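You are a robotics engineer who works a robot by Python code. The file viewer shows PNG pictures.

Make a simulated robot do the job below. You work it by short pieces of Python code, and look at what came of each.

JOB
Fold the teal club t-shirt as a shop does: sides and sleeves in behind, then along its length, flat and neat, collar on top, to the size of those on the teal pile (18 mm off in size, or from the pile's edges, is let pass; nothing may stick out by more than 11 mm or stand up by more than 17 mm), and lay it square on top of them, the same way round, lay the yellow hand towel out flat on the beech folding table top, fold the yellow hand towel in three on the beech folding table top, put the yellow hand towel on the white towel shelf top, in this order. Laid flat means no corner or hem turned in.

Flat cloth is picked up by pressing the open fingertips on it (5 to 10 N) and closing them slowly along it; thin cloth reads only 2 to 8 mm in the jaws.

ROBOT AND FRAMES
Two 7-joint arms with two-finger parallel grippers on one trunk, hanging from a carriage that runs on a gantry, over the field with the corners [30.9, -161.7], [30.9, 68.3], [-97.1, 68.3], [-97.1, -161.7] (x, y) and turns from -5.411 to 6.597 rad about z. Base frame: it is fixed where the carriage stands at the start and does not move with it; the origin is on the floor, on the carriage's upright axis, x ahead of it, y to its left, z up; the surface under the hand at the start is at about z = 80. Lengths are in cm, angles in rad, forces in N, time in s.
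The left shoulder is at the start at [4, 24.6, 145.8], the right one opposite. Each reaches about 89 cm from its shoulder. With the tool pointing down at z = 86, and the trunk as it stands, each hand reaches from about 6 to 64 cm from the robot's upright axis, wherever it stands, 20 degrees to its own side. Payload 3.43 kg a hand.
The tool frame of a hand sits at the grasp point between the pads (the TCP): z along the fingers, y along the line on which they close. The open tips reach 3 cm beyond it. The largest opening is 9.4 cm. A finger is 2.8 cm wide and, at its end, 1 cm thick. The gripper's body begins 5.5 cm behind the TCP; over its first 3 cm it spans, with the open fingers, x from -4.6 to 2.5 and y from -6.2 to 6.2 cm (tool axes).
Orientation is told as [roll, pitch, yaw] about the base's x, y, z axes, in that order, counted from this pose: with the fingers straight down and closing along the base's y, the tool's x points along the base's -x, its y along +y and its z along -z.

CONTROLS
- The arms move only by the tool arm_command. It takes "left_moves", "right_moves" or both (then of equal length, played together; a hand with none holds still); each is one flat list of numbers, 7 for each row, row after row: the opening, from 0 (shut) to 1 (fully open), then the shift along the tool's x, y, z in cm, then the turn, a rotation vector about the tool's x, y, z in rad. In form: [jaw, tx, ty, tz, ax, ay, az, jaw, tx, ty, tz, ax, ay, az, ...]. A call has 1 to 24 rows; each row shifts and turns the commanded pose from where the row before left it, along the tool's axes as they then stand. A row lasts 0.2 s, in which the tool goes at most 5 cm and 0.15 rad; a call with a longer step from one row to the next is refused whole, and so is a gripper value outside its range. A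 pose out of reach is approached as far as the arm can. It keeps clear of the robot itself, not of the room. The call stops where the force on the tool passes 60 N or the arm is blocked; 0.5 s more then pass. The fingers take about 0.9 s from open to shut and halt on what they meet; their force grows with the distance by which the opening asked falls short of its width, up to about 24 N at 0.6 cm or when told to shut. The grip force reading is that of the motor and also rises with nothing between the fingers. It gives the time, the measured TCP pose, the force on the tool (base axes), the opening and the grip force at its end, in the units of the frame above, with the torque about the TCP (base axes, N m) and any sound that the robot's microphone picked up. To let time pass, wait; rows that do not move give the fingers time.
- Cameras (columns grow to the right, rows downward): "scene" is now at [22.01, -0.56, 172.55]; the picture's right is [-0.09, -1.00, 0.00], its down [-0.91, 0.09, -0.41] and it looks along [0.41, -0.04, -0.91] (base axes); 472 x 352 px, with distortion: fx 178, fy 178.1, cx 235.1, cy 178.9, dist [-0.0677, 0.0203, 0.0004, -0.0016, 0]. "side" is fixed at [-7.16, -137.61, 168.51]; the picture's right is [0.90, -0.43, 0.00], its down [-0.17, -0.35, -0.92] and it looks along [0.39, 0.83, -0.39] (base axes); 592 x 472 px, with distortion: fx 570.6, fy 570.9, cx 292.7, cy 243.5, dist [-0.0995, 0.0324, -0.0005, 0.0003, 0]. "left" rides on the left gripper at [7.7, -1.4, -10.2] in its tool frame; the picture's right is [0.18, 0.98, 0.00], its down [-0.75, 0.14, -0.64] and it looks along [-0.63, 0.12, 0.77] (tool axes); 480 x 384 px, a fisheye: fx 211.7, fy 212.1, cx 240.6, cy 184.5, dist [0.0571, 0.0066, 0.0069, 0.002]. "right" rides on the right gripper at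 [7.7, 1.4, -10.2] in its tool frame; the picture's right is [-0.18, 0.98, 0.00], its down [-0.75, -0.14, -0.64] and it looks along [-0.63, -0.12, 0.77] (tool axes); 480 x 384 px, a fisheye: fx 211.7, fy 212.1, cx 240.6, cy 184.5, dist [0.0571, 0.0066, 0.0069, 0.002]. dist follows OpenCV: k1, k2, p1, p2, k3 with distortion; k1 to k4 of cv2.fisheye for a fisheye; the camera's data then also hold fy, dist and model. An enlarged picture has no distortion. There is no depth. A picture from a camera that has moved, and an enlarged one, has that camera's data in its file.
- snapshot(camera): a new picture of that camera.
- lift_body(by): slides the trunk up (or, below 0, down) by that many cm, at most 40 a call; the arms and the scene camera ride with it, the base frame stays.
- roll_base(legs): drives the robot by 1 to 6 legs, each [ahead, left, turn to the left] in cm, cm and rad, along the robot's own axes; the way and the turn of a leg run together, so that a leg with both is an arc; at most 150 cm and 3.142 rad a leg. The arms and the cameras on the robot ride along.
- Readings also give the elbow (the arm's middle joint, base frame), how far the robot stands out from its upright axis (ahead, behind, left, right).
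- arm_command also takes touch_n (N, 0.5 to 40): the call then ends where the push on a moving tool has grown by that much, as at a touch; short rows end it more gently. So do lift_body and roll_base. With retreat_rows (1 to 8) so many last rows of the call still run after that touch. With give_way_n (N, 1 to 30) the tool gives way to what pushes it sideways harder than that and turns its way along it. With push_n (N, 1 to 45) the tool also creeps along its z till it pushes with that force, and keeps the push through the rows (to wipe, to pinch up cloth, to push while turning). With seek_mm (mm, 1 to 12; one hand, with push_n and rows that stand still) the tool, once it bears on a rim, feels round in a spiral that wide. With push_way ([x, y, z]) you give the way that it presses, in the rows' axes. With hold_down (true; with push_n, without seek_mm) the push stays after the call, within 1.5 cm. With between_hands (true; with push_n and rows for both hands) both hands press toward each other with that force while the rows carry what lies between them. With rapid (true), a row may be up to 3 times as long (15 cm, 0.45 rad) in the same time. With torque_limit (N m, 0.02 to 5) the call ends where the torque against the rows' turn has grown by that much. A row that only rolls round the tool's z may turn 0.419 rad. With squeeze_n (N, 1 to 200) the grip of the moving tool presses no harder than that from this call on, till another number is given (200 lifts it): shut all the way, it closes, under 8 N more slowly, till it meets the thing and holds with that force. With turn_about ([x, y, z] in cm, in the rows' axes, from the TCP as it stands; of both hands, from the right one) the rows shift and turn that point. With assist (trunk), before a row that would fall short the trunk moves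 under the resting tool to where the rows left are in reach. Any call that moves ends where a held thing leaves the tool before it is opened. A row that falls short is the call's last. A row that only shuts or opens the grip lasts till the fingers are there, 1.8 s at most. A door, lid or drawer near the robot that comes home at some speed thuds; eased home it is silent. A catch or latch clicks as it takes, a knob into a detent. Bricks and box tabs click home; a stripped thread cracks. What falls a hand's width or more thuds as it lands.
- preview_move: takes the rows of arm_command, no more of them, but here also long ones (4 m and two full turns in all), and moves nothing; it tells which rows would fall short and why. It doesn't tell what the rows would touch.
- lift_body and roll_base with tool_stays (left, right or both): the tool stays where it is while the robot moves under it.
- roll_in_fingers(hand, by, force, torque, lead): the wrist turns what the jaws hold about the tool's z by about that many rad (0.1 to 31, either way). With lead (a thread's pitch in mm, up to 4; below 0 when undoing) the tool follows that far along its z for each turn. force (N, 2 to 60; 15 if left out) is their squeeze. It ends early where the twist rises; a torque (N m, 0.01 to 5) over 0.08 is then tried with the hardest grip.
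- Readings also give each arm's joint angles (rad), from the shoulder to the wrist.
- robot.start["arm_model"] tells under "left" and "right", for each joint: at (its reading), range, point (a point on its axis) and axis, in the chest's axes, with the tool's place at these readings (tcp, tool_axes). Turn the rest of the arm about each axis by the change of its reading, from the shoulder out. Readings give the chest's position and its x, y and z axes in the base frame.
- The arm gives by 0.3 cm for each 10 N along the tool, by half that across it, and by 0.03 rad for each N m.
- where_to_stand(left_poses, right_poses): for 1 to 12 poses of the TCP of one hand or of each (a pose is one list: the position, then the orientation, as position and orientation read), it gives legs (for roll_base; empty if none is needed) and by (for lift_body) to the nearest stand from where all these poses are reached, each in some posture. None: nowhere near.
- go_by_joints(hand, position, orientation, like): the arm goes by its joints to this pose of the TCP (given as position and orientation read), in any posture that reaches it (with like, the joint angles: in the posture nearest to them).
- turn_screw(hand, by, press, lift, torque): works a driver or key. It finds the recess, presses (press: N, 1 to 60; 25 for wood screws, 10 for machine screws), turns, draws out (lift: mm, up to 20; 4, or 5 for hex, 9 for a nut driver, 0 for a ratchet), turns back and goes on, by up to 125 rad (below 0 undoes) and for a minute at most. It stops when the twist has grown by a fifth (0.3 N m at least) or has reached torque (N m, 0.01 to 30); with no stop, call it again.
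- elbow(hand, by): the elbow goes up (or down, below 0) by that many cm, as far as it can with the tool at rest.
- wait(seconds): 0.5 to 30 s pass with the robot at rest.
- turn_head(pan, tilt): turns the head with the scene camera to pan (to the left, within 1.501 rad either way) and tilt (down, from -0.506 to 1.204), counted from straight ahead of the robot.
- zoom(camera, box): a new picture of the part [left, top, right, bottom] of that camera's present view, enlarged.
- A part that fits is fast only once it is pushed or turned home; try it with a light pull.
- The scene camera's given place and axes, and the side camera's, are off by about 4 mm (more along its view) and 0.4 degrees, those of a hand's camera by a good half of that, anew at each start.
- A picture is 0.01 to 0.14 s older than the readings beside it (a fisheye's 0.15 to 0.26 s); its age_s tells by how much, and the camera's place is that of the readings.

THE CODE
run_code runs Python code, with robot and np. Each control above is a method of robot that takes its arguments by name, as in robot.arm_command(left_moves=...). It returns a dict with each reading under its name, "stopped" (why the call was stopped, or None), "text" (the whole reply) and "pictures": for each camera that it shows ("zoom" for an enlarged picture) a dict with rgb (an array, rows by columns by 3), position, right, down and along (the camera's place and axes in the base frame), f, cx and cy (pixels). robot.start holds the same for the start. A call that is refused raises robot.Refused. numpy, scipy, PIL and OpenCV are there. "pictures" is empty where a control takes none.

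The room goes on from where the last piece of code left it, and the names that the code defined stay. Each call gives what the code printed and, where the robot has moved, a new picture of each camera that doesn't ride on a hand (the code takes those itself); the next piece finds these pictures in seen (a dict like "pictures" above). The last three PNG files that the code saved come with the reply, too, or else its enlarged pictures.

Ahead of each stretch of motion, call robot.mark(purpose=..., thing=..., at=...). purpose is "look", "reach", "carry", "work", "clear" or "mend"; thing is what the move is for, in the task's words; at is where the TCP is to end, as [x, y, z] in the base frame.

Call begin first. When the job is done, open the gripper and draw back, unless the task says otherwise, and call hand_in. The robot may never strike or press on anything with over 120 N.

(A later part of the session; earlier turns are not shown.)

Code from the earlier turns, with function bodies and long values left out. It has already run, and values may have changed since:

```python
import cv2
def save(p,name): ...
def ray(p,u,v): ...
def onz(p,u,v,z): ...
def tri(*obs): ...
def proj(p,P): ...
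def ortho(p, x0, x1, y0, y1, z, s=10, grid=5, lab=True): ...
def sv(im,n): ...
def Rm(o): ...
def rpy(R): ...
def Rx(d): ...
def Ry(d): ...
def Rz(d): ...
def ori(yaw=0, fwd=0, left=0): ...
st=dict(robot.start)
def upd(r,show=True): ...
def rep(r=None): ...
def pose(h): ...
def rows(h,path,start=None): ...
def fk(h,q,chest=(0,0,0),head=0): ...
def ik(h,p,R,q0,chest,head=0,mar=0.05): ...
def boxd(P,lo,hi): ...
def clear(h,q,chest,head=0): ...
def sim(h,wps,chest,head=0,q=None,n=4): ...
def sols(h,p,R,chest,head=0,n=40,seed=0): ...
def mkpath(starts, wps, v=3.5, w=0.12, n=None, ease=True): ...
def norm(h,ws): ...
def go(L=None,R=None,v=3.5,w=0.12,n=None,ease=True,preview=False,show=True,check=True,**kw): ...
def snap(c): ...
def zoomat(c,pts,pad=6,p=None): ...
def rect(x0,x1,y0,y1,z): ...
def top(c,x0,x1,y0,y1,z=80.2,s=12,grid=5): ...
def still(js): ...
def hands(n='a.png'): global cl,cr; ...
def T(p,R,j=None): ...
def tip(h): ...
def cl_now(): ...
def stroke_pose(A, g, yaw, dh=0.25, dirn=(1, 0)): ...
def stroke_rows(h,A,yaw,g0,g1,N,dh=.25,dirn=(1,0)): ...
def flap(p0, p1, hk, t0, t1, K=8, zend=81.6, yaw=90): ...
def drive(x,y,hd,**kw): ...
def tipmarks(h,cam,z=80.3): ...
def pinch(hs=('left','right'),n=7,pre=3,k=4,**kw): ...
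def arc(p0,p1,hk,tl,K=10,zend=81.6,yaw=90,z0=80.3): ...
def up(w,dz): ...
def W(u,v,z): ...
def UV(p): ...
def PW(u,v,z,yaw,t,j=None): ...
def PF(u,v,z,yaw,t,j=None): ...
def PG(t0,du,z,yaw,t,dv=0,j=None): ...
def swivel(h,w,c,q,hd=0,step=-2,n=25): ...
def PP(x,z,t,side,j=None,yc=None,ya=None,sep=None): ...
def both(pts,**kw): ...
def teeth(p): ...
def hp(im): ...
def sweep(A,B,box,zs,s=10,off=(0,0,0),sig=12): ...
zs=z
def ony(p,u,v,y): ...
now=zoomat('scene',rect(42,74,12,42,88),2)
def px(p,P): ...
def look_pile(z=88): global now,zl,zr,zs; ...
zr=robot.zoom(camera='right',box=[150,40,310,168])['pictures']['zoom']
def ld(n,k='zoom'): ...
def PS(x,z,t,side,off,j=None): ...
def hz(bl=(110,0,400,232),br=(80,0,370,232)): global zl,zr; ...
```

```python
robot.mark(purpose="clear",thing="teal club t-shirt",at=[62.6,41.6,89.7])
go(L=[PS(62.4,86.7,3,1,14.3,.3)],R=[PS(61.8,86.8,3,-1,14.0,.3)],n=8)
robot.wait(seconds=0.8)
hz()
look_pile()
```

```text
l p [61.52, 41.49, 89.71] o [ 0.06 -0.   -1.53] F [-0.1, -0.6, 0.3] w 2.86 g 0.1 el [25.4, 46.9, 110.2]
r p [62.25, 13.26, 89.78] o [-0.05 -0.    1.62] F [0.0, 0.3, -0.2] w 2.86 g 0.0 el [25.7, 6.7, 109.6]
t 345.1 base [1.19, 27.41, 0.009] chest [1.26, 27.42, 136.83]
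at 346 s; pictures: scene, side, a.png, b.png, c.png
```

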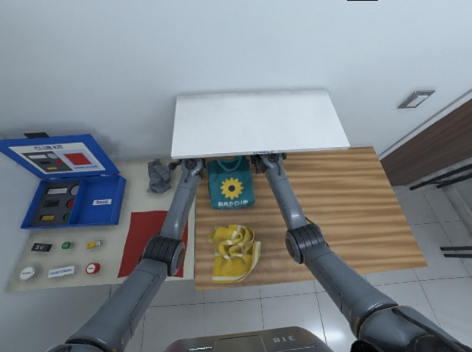

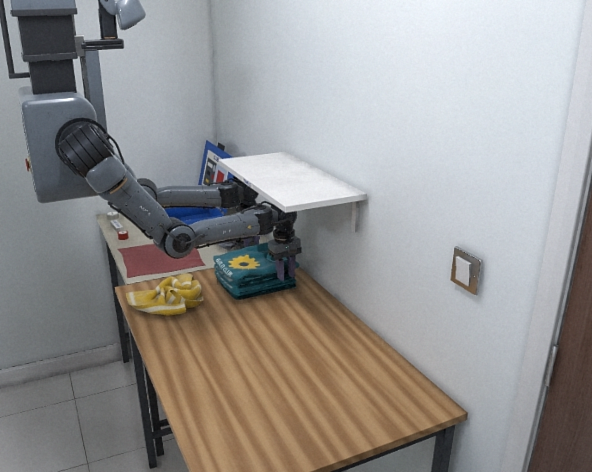

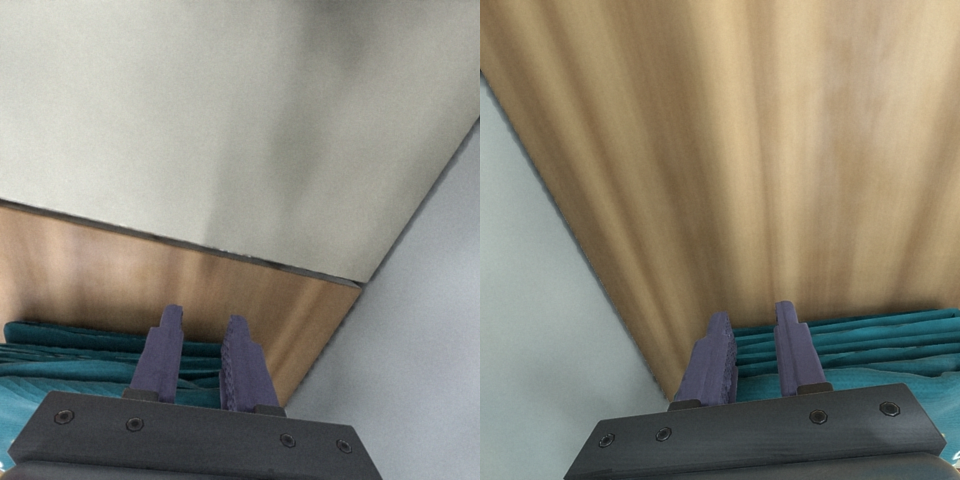

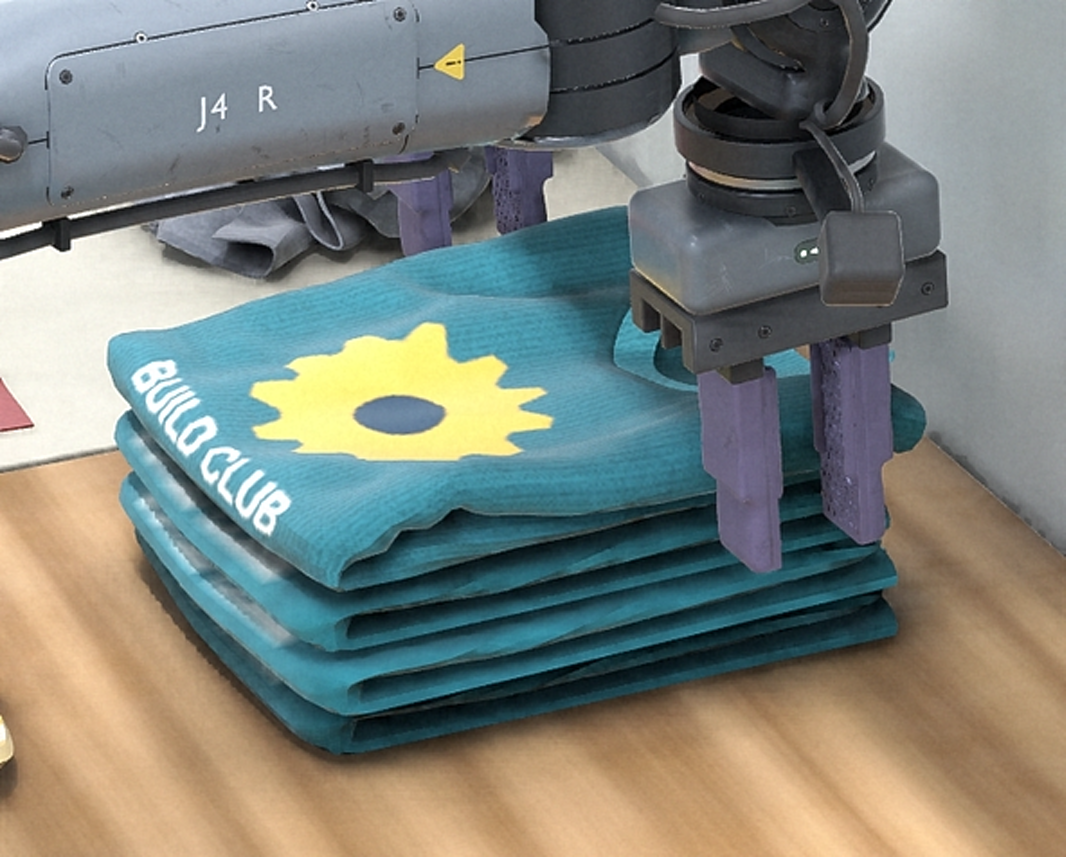

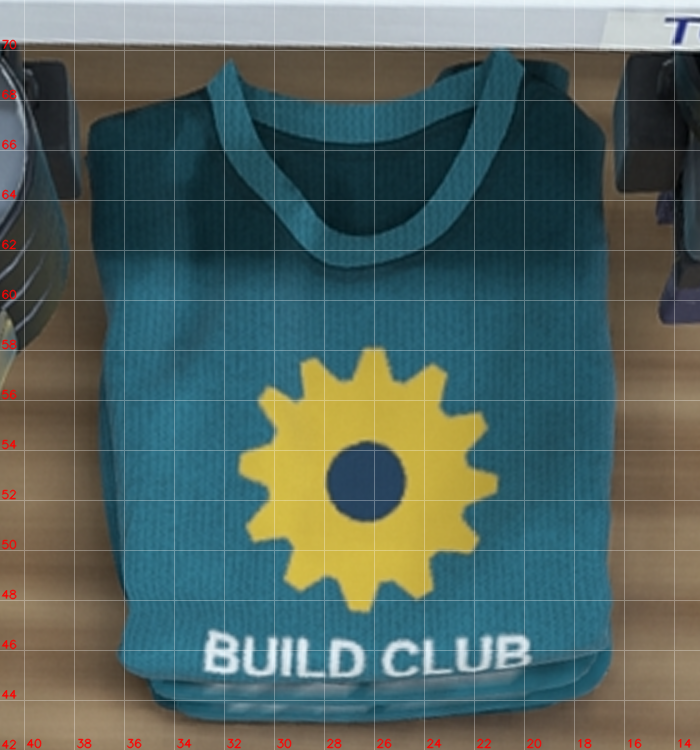

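```python
zs2=zoomat('side',rect(62,72,16,24,85)+rect(62,72,16,24,90),2)
zs3=zoomat('side',rect(52,70,30,39,86)+rect(52,70,30,39,92),2)
sv(np.hstack([zs2['rgb'],zs3['rgb']]),'a.png')
n2=zoomat('scene',rect(56,72,14,40,88),2)
im=n2['rgb'].astype(float);im=np.clip((im/255)**.6*300,0,255).astype(np.uint8)
sv(cv2.resize(im,None,fx=2,fy=2,interpolation=cv2.INTER_CUBIC),'c.png')
for u,v in[(400,262),(500,236),(560,215),(610,206),(300,290),(200,321),(125,334)]:
    print((u,v),[ony(zs,u/1.8,v/1.8,y).tolist() for y in (34,35,36,37)])
```

```text
(400, 262) [[55.19, 34.0, 90.04], [55.56, 35.0, 89.59], [55.92, 36.0, 89.13], [56.28, 37.0, 88.67]]
(500, 236) [[59.14, 34.0, 90.36], [59.52, 35.0, 89.9], [59.91, 36.0, 89.45], [60.29, 37.0, 88.99]]
(560, 215) [[61.53, 34.0, 90.77], [61.93, 35.0, 90.31], [62.33, 36.0, 89.86], [62.73, 37.0, 89.41]]
(610, 206) [[63.54, 34.0, 90.77], [63.95, 35.0, 90.32], [64.36, 36.0, 89.86], [64.77, 37.0, 89.41]]
(300, 290) [[51.3, 34.0, 89.65], [51.65, 35.0, 89.19], [51.99, 36.0, 88.73], [52.33, 37.0, 88.27]]
(200, 321) [[47.46, 34.0, 89.15], [47.78, 35.0, 88.69], [48.1, 36.0, 88.22], [48.42, 37.0, 87.76]]
(125, 334) [[44.64, 34.0, 89.17], [44.94, 35.0, 88.71], [45.24, 36.0, 88.25], [45.54, 37.0, 87.79]]
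at 346 s; pictures: a.png, c.png
```

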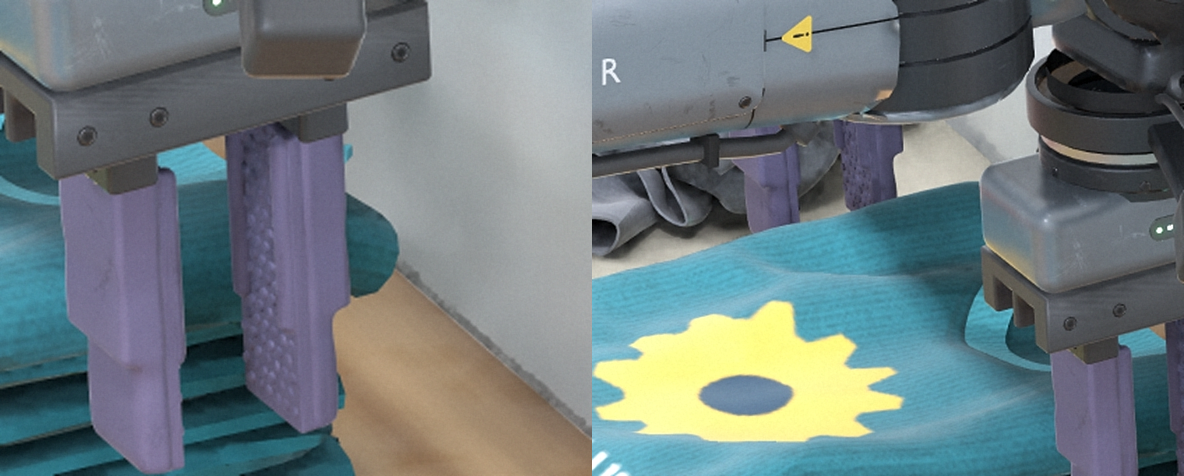

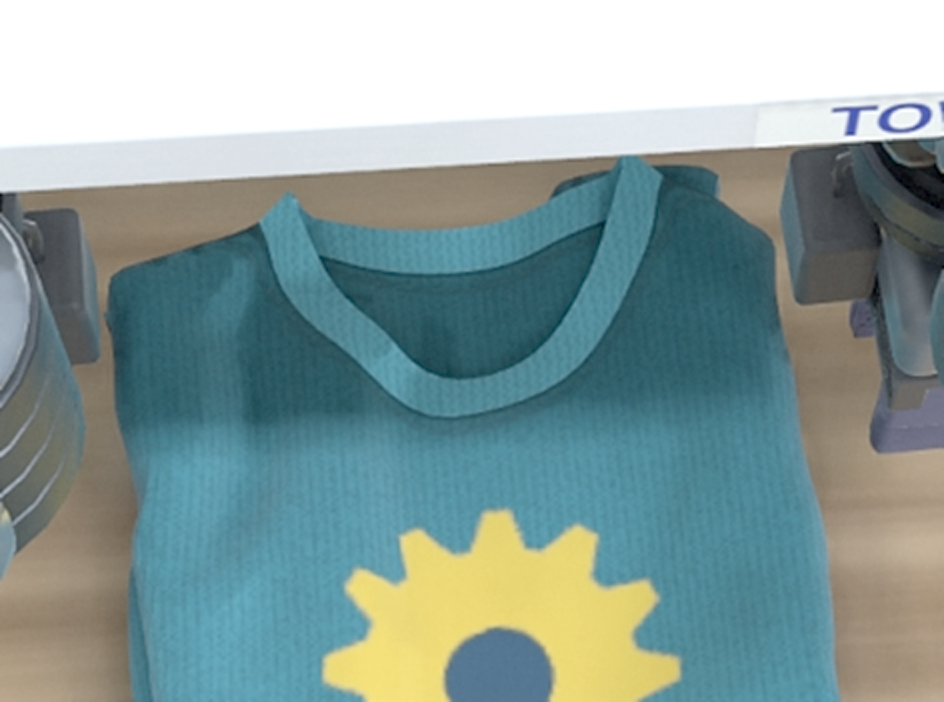

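```python
def sc_(x,y,z=88,p=None):
    p=p or now;u,v=px(p,[x,y,z]);return (p,u,v)
def cpx(u,v): return sc_(72-v/25,41-u/25)
def sd_(u,v): return (zs,u/1.8,v/1.8)
for nm,a,b in [('gear c',(366,482),(400,413)),('gear top',(374,349),(551,421)),('gear left',(239,465),(340,343)),('gear right',(497,484),(470,458)),('gear near',(359,610),(254,432)),('gear UL',(308,358),(490,357)),('gear ULL',(263,398),(428,324)),('gear LL',(250,531),(298,357)),('B',(208,634),(146,363)),('B2',(528,650),(283,512)),('collar front',(345,266),(614,350))]:
    print(nm,tri(cpx(*a),sd_(*b)))
zsw=np.arange(86.5,91.6,.15)
Z,S=sweep(now,zs,(44,70,15,39),zsw,s=12,sig=10)
im=cv2.applyColorMap(np.clip((Z-86.5)/5*255,0,255).astype(np.uint8),cv2.COLORMAP_JET)[...,::-1]
sv(np.hstack([im,ortho(now,44,70,15,39,88.3,12,2),ortho(zs,44,70,15,39,88.3,12,2)]),'a.png')
```

```text
gear c (array([52.5 , 26.4 , 87.82]), [0.28, 0.28])
gear top (array([58.23, 26.08, 86.59]), [0.42, 0.42])
gear left (array([52.48, 31.48, 88.63]), [0.63, 0.63])
gear right (array([52.71, 21.11, 88.1 ]), [0.1, 0.1])
gear near (array([47.24, 26.69, 88.02]), [0.35, 0.35])
gear UL (array([57.04, 28.74, 88.27]), [0.48, 0.48])
gear ULL (array([55.22, 30.47, 89.14]), [0.34, 0.34])
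gear LL (array([50.33, 31.01, 88.5 ]), [0.24, 0.24])
B (array([45.69, 32.73, 88.64]), [0.73, 0.73])
B2 (array([45.76, 19.93, 88.13]), [0.2, 0.2])
collar front (array([60.99, 27.23, 88.27]), [0.21, 0.21])
at 346 s; pictures: a.png
```

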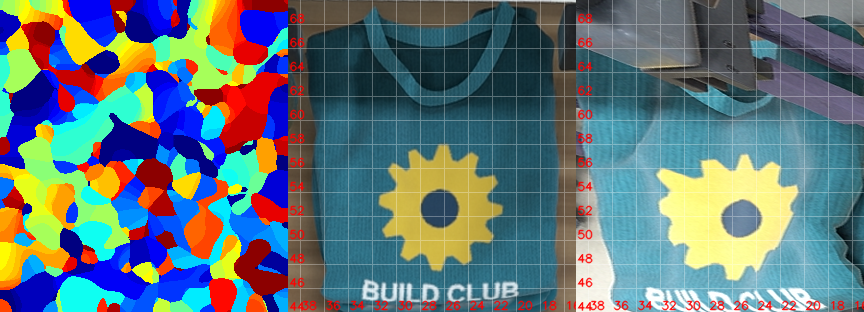

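```python
R24=Rz(2.5)@ori(90,24,0)
wr=[T((68.5,13.4,86.8),Rz(2.5)@ori(90,16,0),.1),T((71.9,14.8,86.75),R24,0),T((72.0,18.5,86.7),R24,0)]
sim('right',wr+[T((68.3,18.8,86.7),R24,0)],st['chest position'],st['robot x, y, heading'][2])
p,R=wr[-1][:2]
print('rail corners',[(p+R@[a,b,c]).round(1).tolist() for a in(-4.6,2.5) for b in(-6.2,6.2) for c in(-5.5,)])
go(R=wr,preview=True);
```

```text
r [67.7 13.4 89.7] err 0.0/0.0 q [ 0.6  -0.06 -0.19  0.98 -0.03 -1.31 -1.37] el [ 27.   6. 111.] clr shelf,wall,table [ 3.5  2.6 12.5]
r [70.7 14.7 89.5] err 0.0/0.0 q [ 0.65 -0.04 -0.28  0.89 -0.09 -1.11 -1.23] el [ 28.   5. 112.] clr shelf,wall,table [ 4.1  0.9 11.4]
r [70.8 18.4 89.4] err 0.0/0.0 q [ 0.7  -0.06 -0.38  0.81 -0.13 -1.09 -1.1 ] el [ 29.   6. 113.] clr shelf,wall,table [ 3.4  0.8 11.3]
r [67.1 18.7 89.4] err 0.0/0.0 q [ 0.58  0.   -0.43  1.05 -0.21 -1.17 -0.97] el [ 26.   4. 110.] clr shelf,wall,table [ 3.9  1.7 11.3]
rail corners [[74.0, 23.2, 97.0], [62.7, 22.7, 91.9], [74.3, 16.1, 97.0], [63.0, 15.6, 91.9]]
PREVIEW 7 every row is in reach
at 346 s; pictures: scene, side
```

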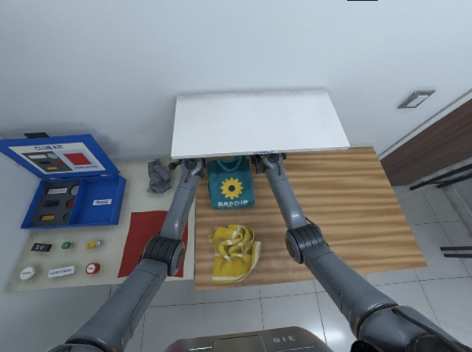

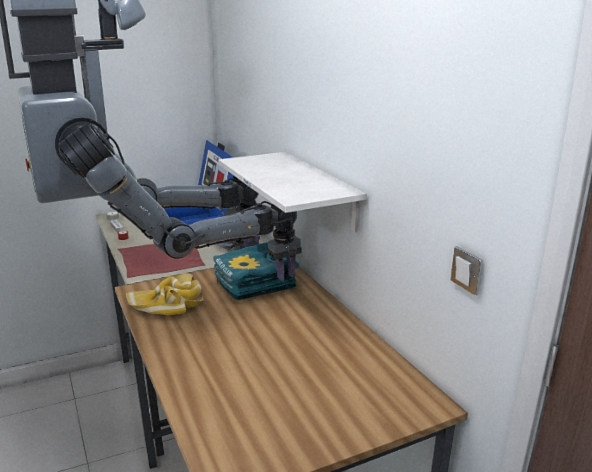

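```python
print([onz(zr,u-480,v,80).round(1).tolist() for u,v in[(484,76),(560,190),(640,335),(668,390)]])
R24=Rz(2.5)@ori(90,27,0)
wr=[T((68.5,13.4,86.8),Rz(2.5)@ori(90,19,0),.1),T((71.9,14.8,86.8),R24,0),T((72.1,18.4,86.75),R24,0)]
robot.mark(purpose="reach",thing="teal club t-shirt",at=[70.7,18.4,89.4])
go(R=wr[:1],v=2.5,n=4,show=False,ease=False)
go(R=wr[1:],v=1.2,touch_n=8)
print(tip('right'))
hz(br=(110,60,310,220))
look_pile()
```

```text
[[76.2, -0.6, 80.0], [75.4, 4.7, 80.0], [75.3, 16.8, 80.0], [75.5, 25.0, 80.0]]
l p [61.55, 41.48, 89.72] o [ 0.06 -0.   -1.53] F [0.1, 0.7, 1.0] w 2.86 g 0.0 el [25.4, 46.9, 110.1]
r p [70.76, 18.32, 89.4] o [-0.47 -0.    1.61] F [0.4, -1.5, -1.0] w 0.0 g 19.4 el [27.5, 8.9, 111.4]
t 350.5 base [1.19, 27.41, 0.009] chest [1.27, 27.41, 136.74]
[72.11989511 18.38277812 86.72666048]
at 350 s; pictures: scene, side, a.png, b.png, c.png
```

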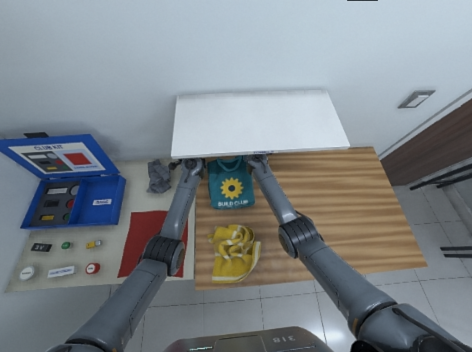

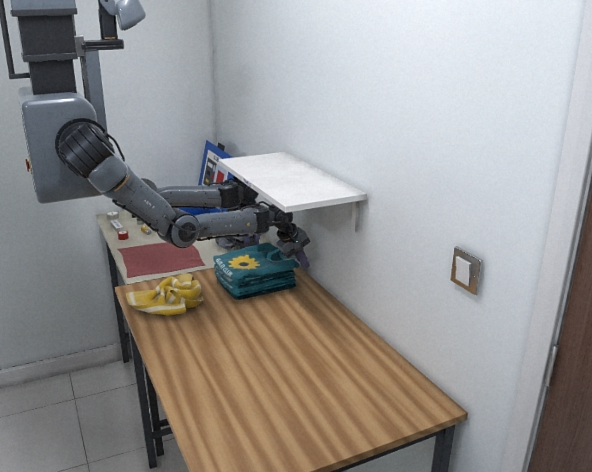

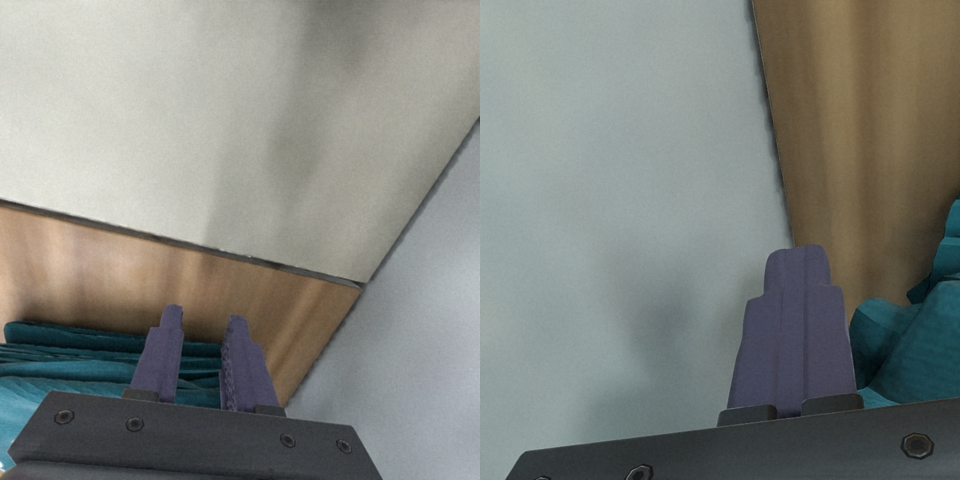

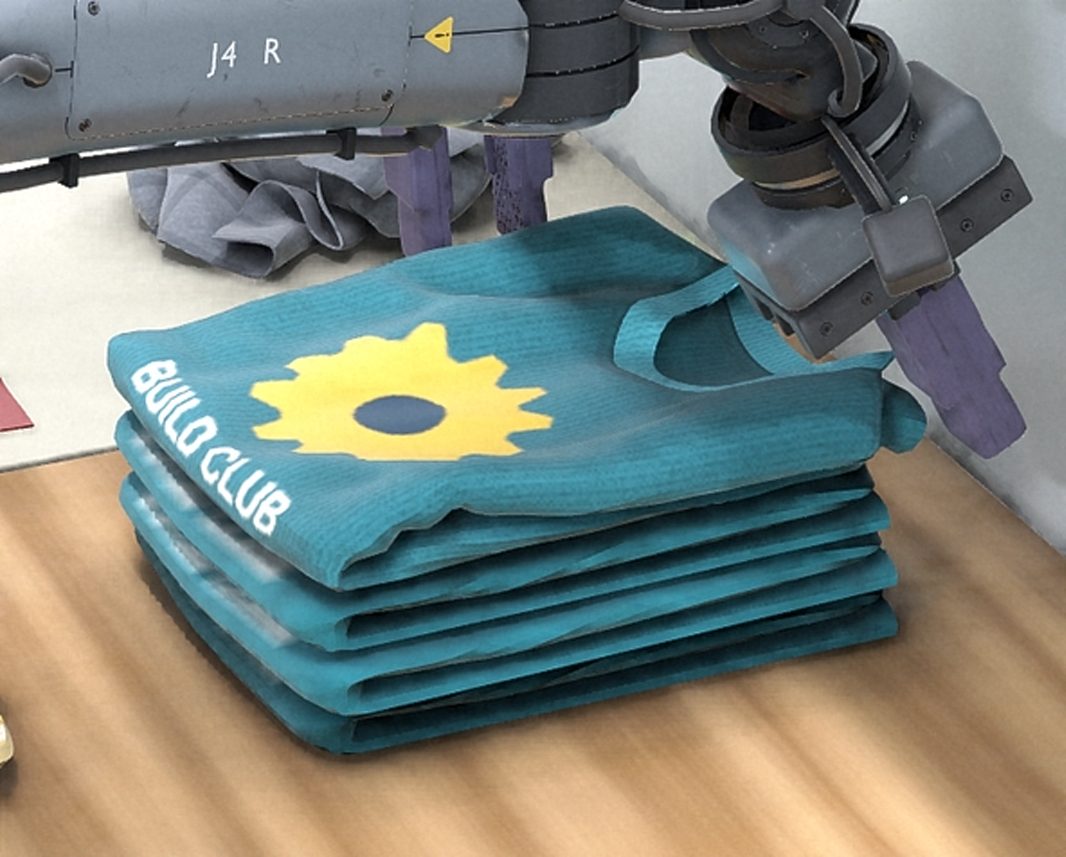

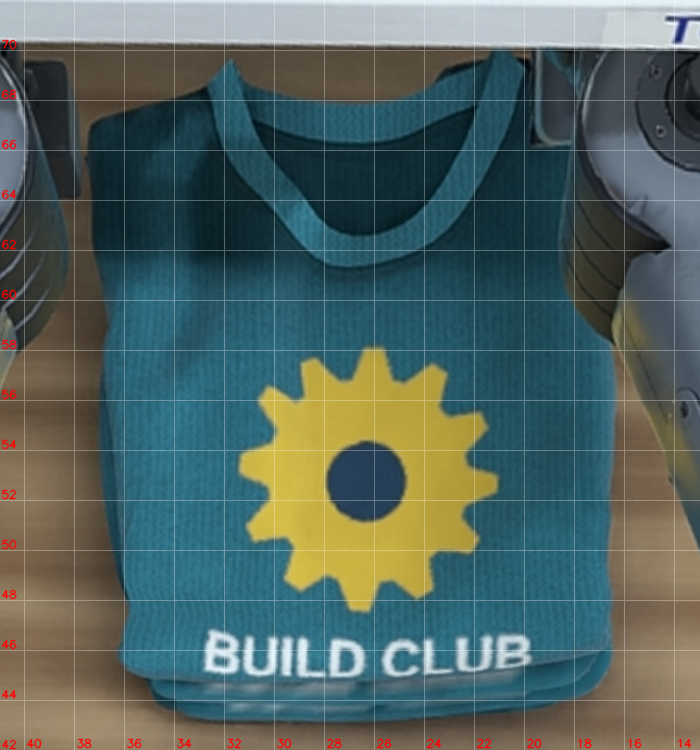

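```python
print('hem corner',tri(sd_(925,428),(zr,860-480,303)),tri(sd_(912,450),(zr,872-480,299)))
print('shoulder corner',tri(sd_(880,450),(zr,938-480,282)))
print('collar tip',tri(sd_(893,352),cpx(501,50)), 'left', tri(sd_(766,262),cpx(230,60)))
z2=zoomat('side',rect(64,74,16,24,85)+rect(64,74,16,24,90),2);save(z2,'b.png')
z3=robot.zoom(camera='right',box=[230,130,350,226])['pictures']['zoom'];save(z3,'a.png')
```

```text
hem corner (array([69.5 , 18.65, 87.01]), [0.35, 0.35]) (array([69.43, 19.32, 85.87]), [0.46, 0.46])
shoulder corner (array([67.11, 17.51, 87.03]), [0.28, 0.28])
collar tip (array([69.14, 21.08, 89.11]), [0.15, 0.15]) left (array([69.07, 31.79, 88.47]), [0.21, 0.21])
at 350 s; pictures: b.png, a.png
```

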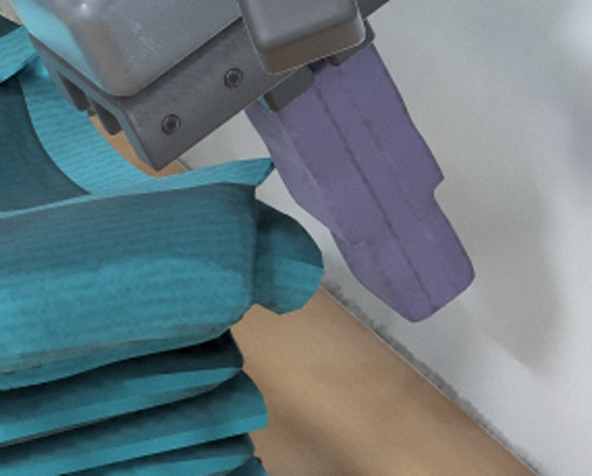

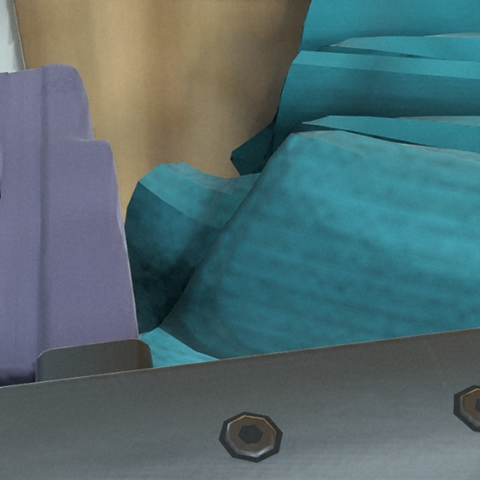

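```python
def RR(t,yaw=90,l=0): return Rz(2.5)@ori(yaw,t,l)
robot.mark(purpose="work",thing="teal club t-shirt",at=[67.7,18.6,89.5])
go(R=[T((70.4,18.5,86.65),RR(19),0),T((68.3,18.6,86.55),RR(11),0)],n=8,touch_n=7)
print(tip('right'))
hz(br=(150,80,350,240))
look_pile()
```

```text
l p [61.53, 41.48, 89.72] o [ 0.06 -0.   -1.53] F [0.3, 0.9, 0.9] w 2.86 g 0.1 el [25.4, 46.9, 110.1]
r p [67.69, 18.59, 89.46] o [-0.19  0.    1.61] F [1.1, -0.4, 0.0] w 0.0 g 19.1 el [29.4, 9.7, 113.4]
t 352.4 base [1.19, 27.41, 0.009] chest [1.26, 27.41, 136.74]
[68.26200499 18.6130091  86.51512634]
at 352 s; pictures: scene, side, a.png, b.png, c.png
```

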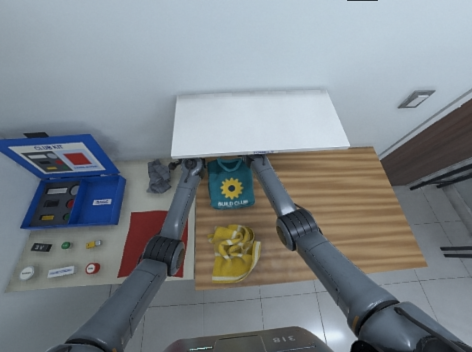

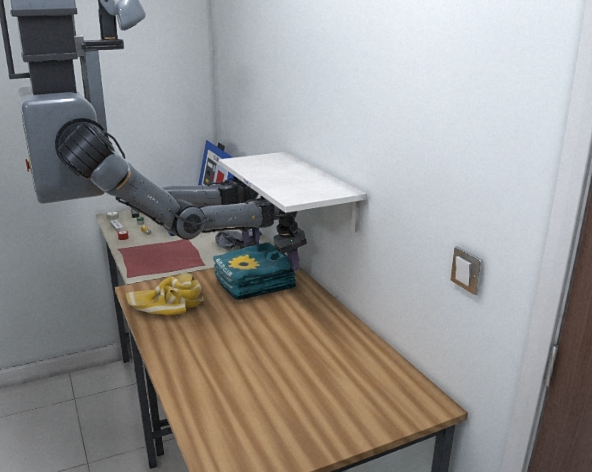

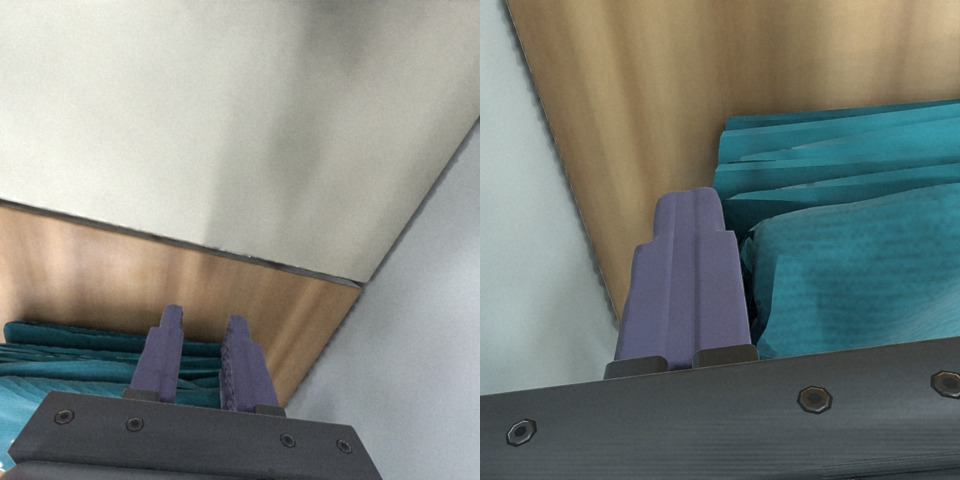

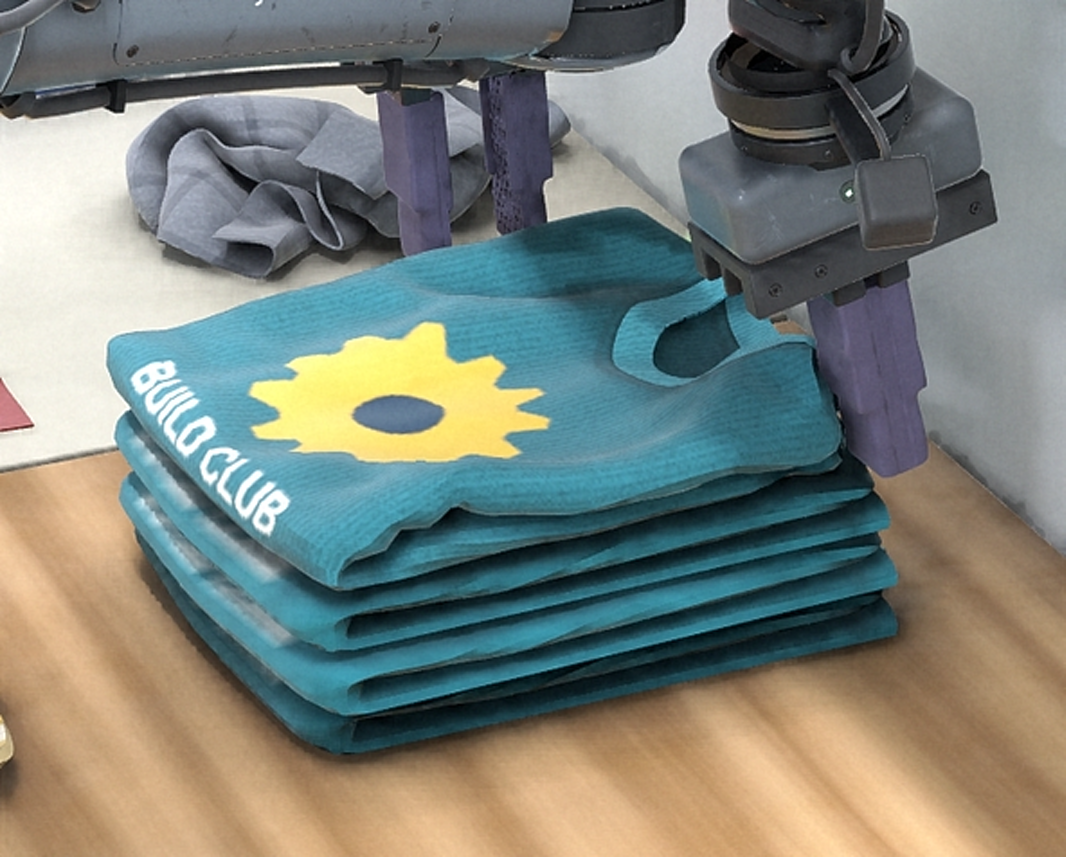

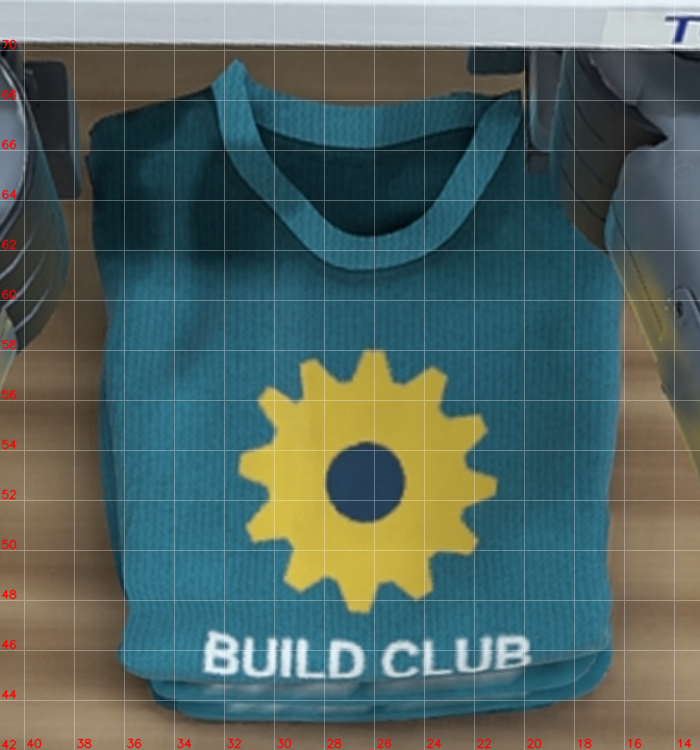

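```python
robot.mark(purpose="clear",thing="teal club t-shirt",at=[70.5,13.5,89.6])
go(R=[T((71.2,18.3,86.8),RR(24),0),T((71.8,16,86.9),RR(27),0),T((71.6,13,87),RR(27),0)],n=10)
print(tip('right'))
robot.wait(seconds=0.6)
hz(br=(150,80,350,240))
look_pile()
```

```text
l p [61.49, 41.51, 89.69] o [ 0.06 -0.   -1.53] F [-0.2, 0.5, 0.9] w 2.86 g 0.0 el [25.4, 46.9, 110.1]
r p [70.21, 12.91, 89.67] o [-0.47 -0.    1.62] F [0.4, 0.5, 0.5] w 0.0 g 18.9 el [26.0, 6.7, 109.9]
t 354.8 base [1.19, 27.41, 0.009] chest [1.25, 27.41, 136.8]
[71.56942235 12.98229577 86.99666048]
at 355 s; pictures: scene, side, a.png, b.png, c.png
```

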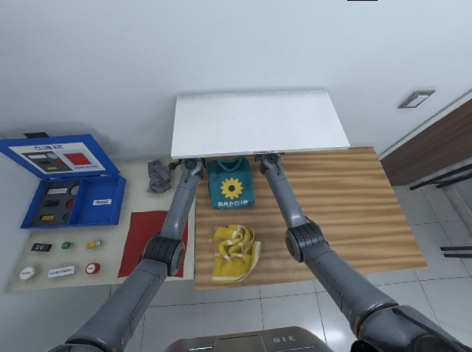

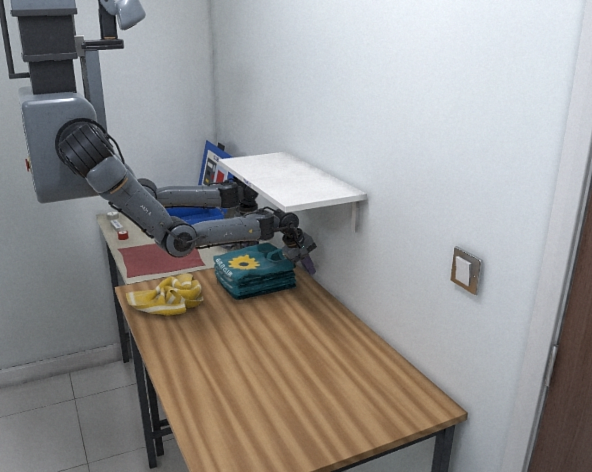

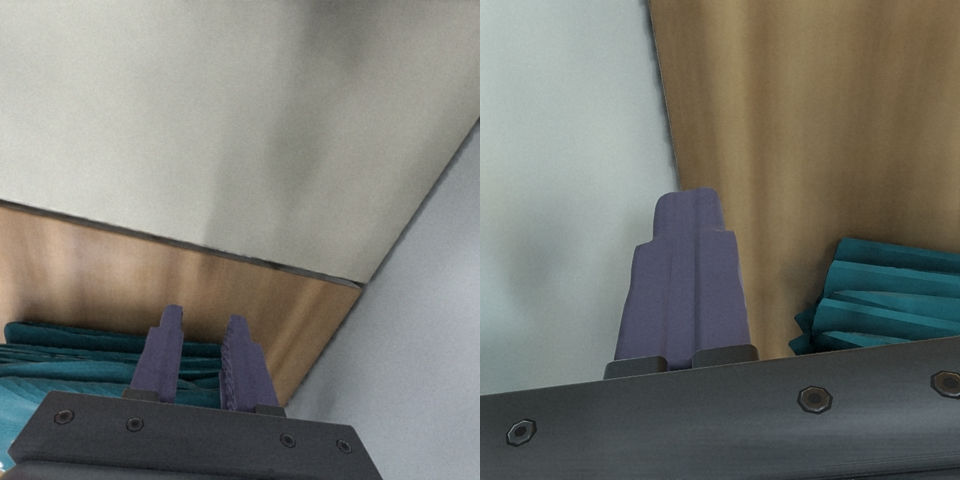

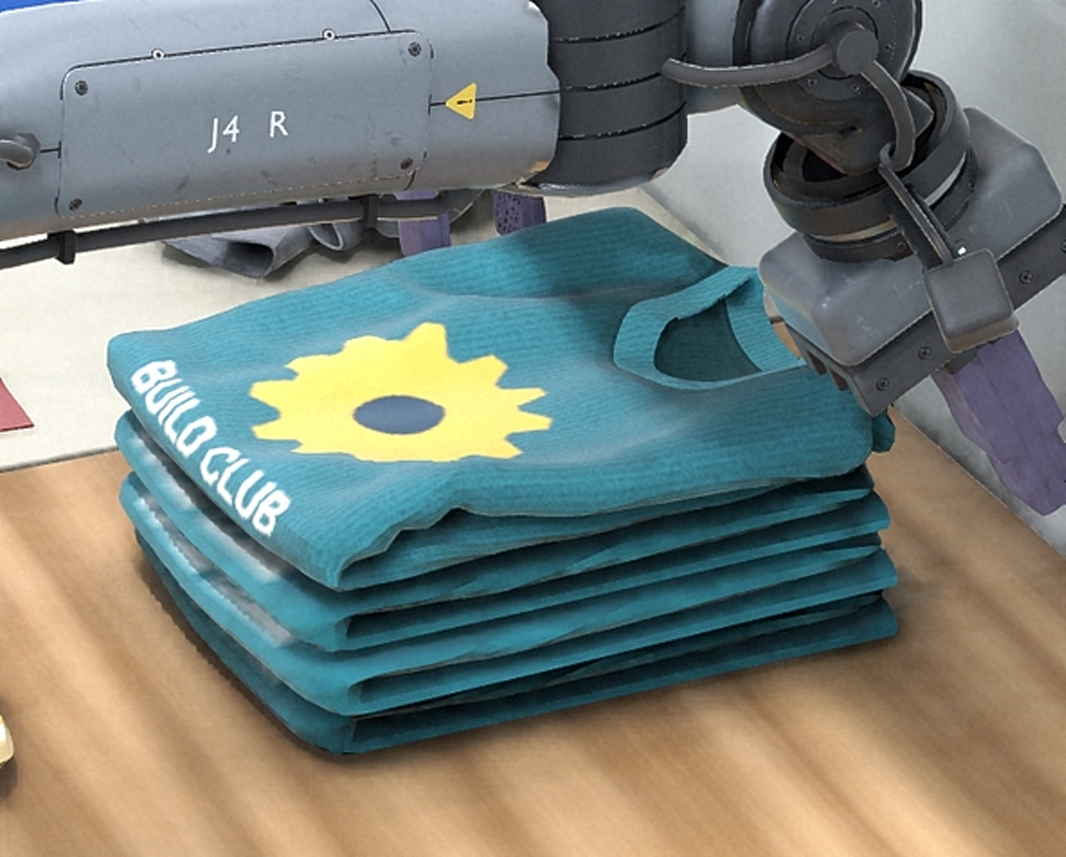

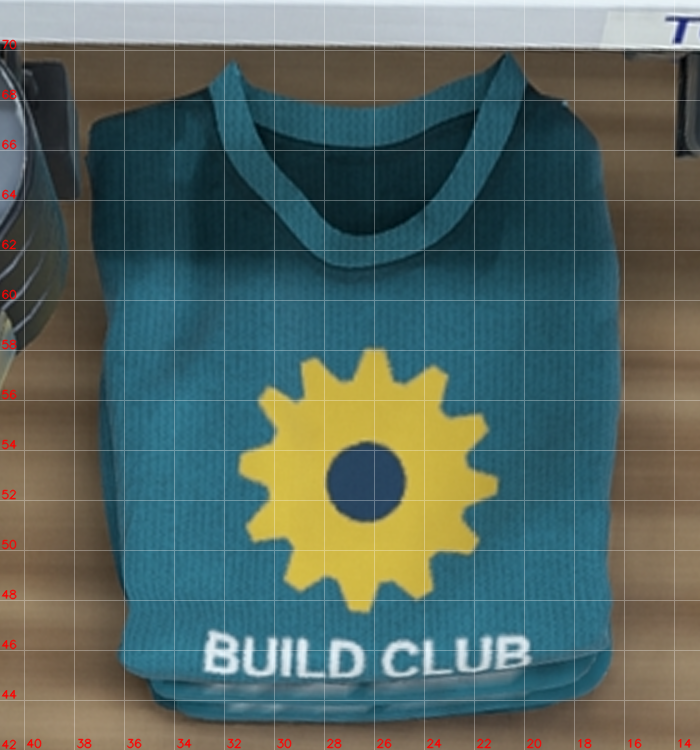

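```python
def RL(t,yaw=-90,l=0): return Rz(2.5)@ori(yaw,t,l)
wl=[T((63,41,90.2),RL(28),.1),T((64.9,35.7,91.0),RL(35),0)]
wr=[T((66,13,86.9),RR(15),.2),T((59.8,13.4,86.7),RR(3),.3)]
sim('left',wl+[T((64.9,35.7,87.5),RL(35),0)],st['chest position'],st['robot x, y, heading'][2],n=6)
sim('right',wr,st['chest position'],st['robot x, y, heading'][2])
robot.mark(purpose="reach",thing="teal club t-shirt",at=[63.2,35.6,93.5])
go(L=wl,R=wr,v=2,w=.09)
cl_now()
hz(bl=(60,40,340,264),br=(150,80,350,240))
look_pile()
```

```text
l [61.6 40.9 92.8] err 0.0/0.0 q [ 0.32 -0.01 -0.37  1.46  0.34 -1.3  -1.5 ] el [ 18.  51. 106.] clr shelf,wall,table [ 2.5  7.3 13.9]
l [63.2 35.6 93.5] err 0.0/0.0 q [ 0.4   0.05 -0.59  1.4   0.27 -1.2  -1.21] el [ 21.  52. 107.] clr shelf,wall,table [ 2.7 10.  13.9]
l [63.2 35.6 90. ] err 0.0/0.0 q [ 0.42  0.09 -0.65  1.32  0.13 -1.12 -1.01] el [ 21.  53. 107.] clr shelf,wall,table [ 3.8 10.  10.4]
r [65.2 13.  89.8] err 0.0/0.0 q [ 0.52 -0.06 -0.19  1.12  0.01 -1.38 -1.42] el [ 25.   6. 109.] clr shelf,wall,table [ 4.   2.6 11.6]
r [59.6 13.4 89.7] err 0.0/0.0 q [ 0.46 -0.08 -0.15  1.21 -0.11 -1.63 -1.32] el [ 23.   6. 108.] clr shelf,wall,table [ 3.5  5.9 13. ]
l p [63.24, 35.64, 93.47] o [ 0.61  0.   -1.53] F [-0.1, 1.8, 0.3] w 0.0 g 18.5 el [19.1, 45.8, 106.5]
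r p [59.74, 13.43, 89.67] o [-0.05  0.    1.61] F [1.4, 0.1, -0.1] w 2.82 g 0.1 el [23.3, 6.4, 107.9]
t 357.9 base [1.19, 27.41, 0.009] chest [1.25, 27.42, 136.77]
left clear shelf,wall,table (3.1, 9.8, 14.0) [0.351, -0.152, -0.431, 1.353, 0.621, -1.108, -1.726]
right clear shelf,wall,table (3.6, 8.7, 13.6) [0.459, -0.079, -0.201, 1.211, 0.148, -1.627, -1.531]
at 358 s; pictures: scene, side, a.png, b.png, c.png
```

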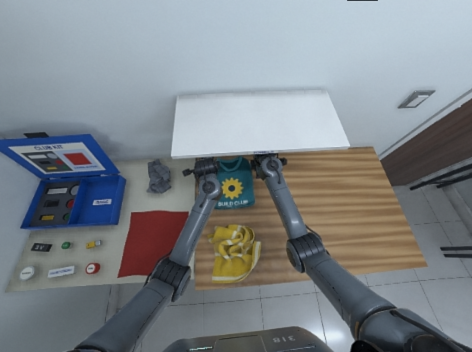

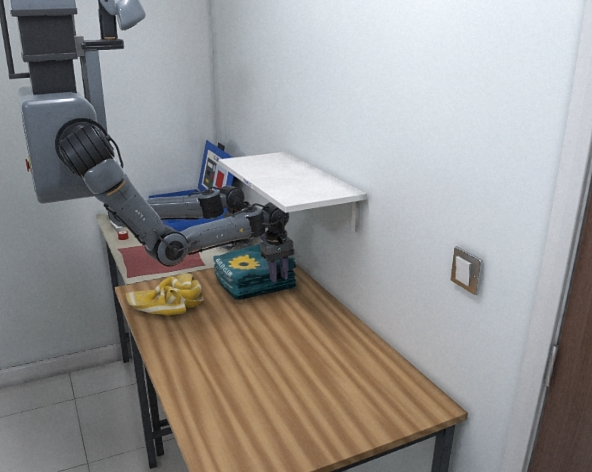

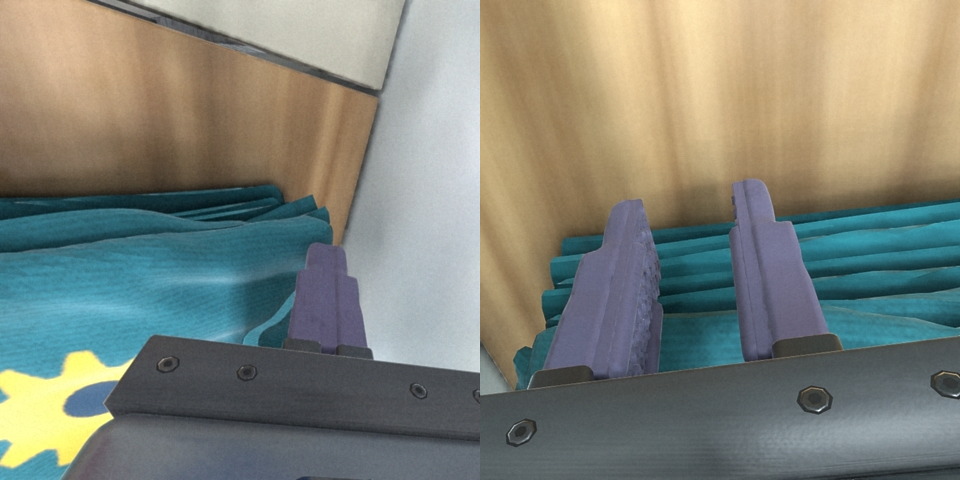

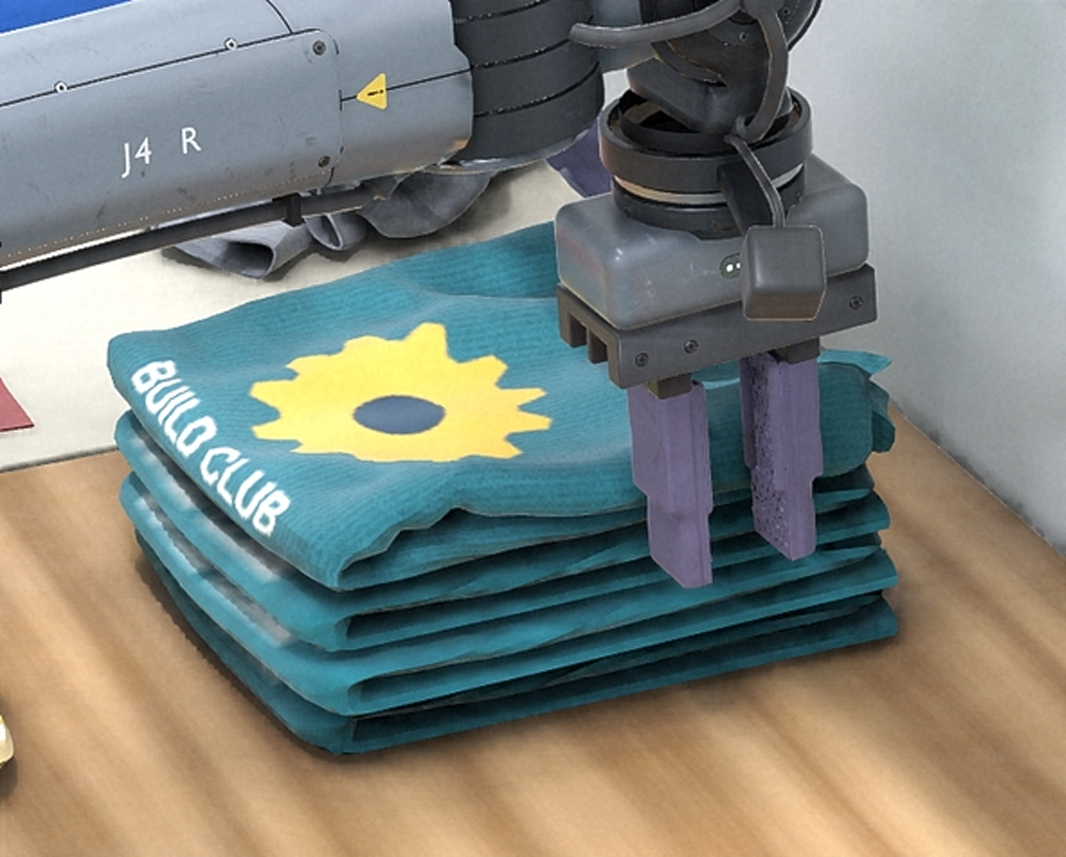

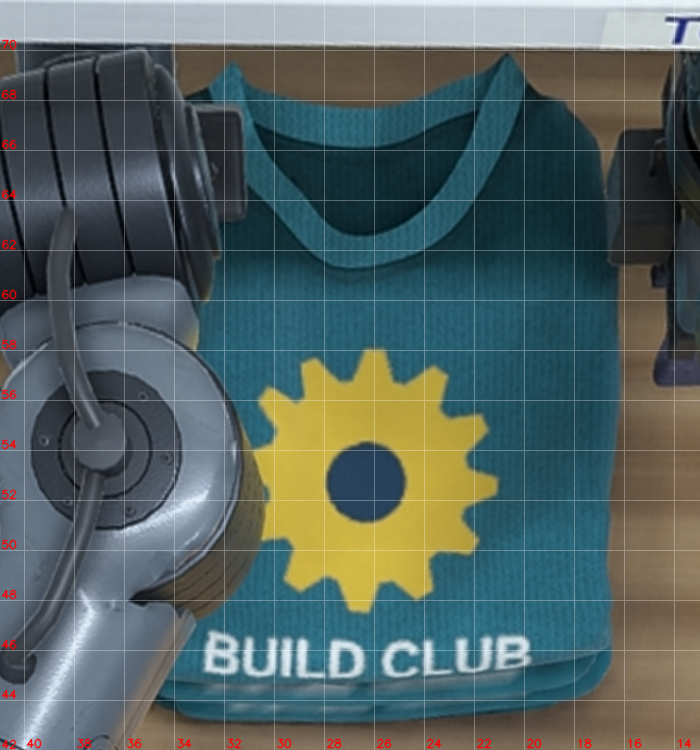

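```python
robot.mark(purpose="work",thing="teal club t-shirt",at=[62.7,35.2,89.9])
go(L=[T((64.4,35.2,90.2),RL(35),0),T((64.4,35.2,87.3),RL(35),0)],n=7,touch_n=6)
print(tip('left'))
robot.mark(purpose="work",thing="teal club t-shirt",at=[59.6,18.0,89.7])
go(R=[T((59.9,18.05,86.7),RR(3),.3)],n=8,touch_n=8)
print(tip('right'))
hz(bl=(60,40,340,264),br=(150,80,350,240))
look_pile()
```

```text
STOPPED: stopped in row 7 (left hand): the force on the tool changed by as much as was asked; the commanded pose now lies on the row's line, as far along as the tool got
l p [62.74, 35.11, 90.09] o [ 0.61  0.   -1.53] F [-1.5, 2.1, 3.9] w 0.0 g 19.2 el [18.2, 45.8, 106.1]
r p [59.71, 13.42, 89.69] o [-0.05  0.    1.61] F [1.3, -0.6, -0.3] w 2.82 g 0.1 el [23.2, 6.3, 107.9]
t 360.4 base [1.19, 27.41, 0.009] chest [1.26, 27.42, 136.75]
[64.46676699 35.18567444 87.63795001]
l p [62.7, 35.11, 90.11] o [ 0.61 -0.   -1.53] F [-0.7, 2.3, 3.3] w 0.0 g 19.3 el [18.2, 45.8, 106.0]
r p [59.74, 18.04, 89.72] o [-0.05  0.    1.61] F [0.3, -2.2, 0.0] w 2.82 g 0.1 el [23.9, 8.1, 108.6]
t 362.9 base [1.19, 27.41, 0.009] chest [1.27, 27.41, 136.75]
[59.89604454 18.04028021 86.72406108]
at 363 s; pictures: scene, side, a.png, b.png, c.png
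```

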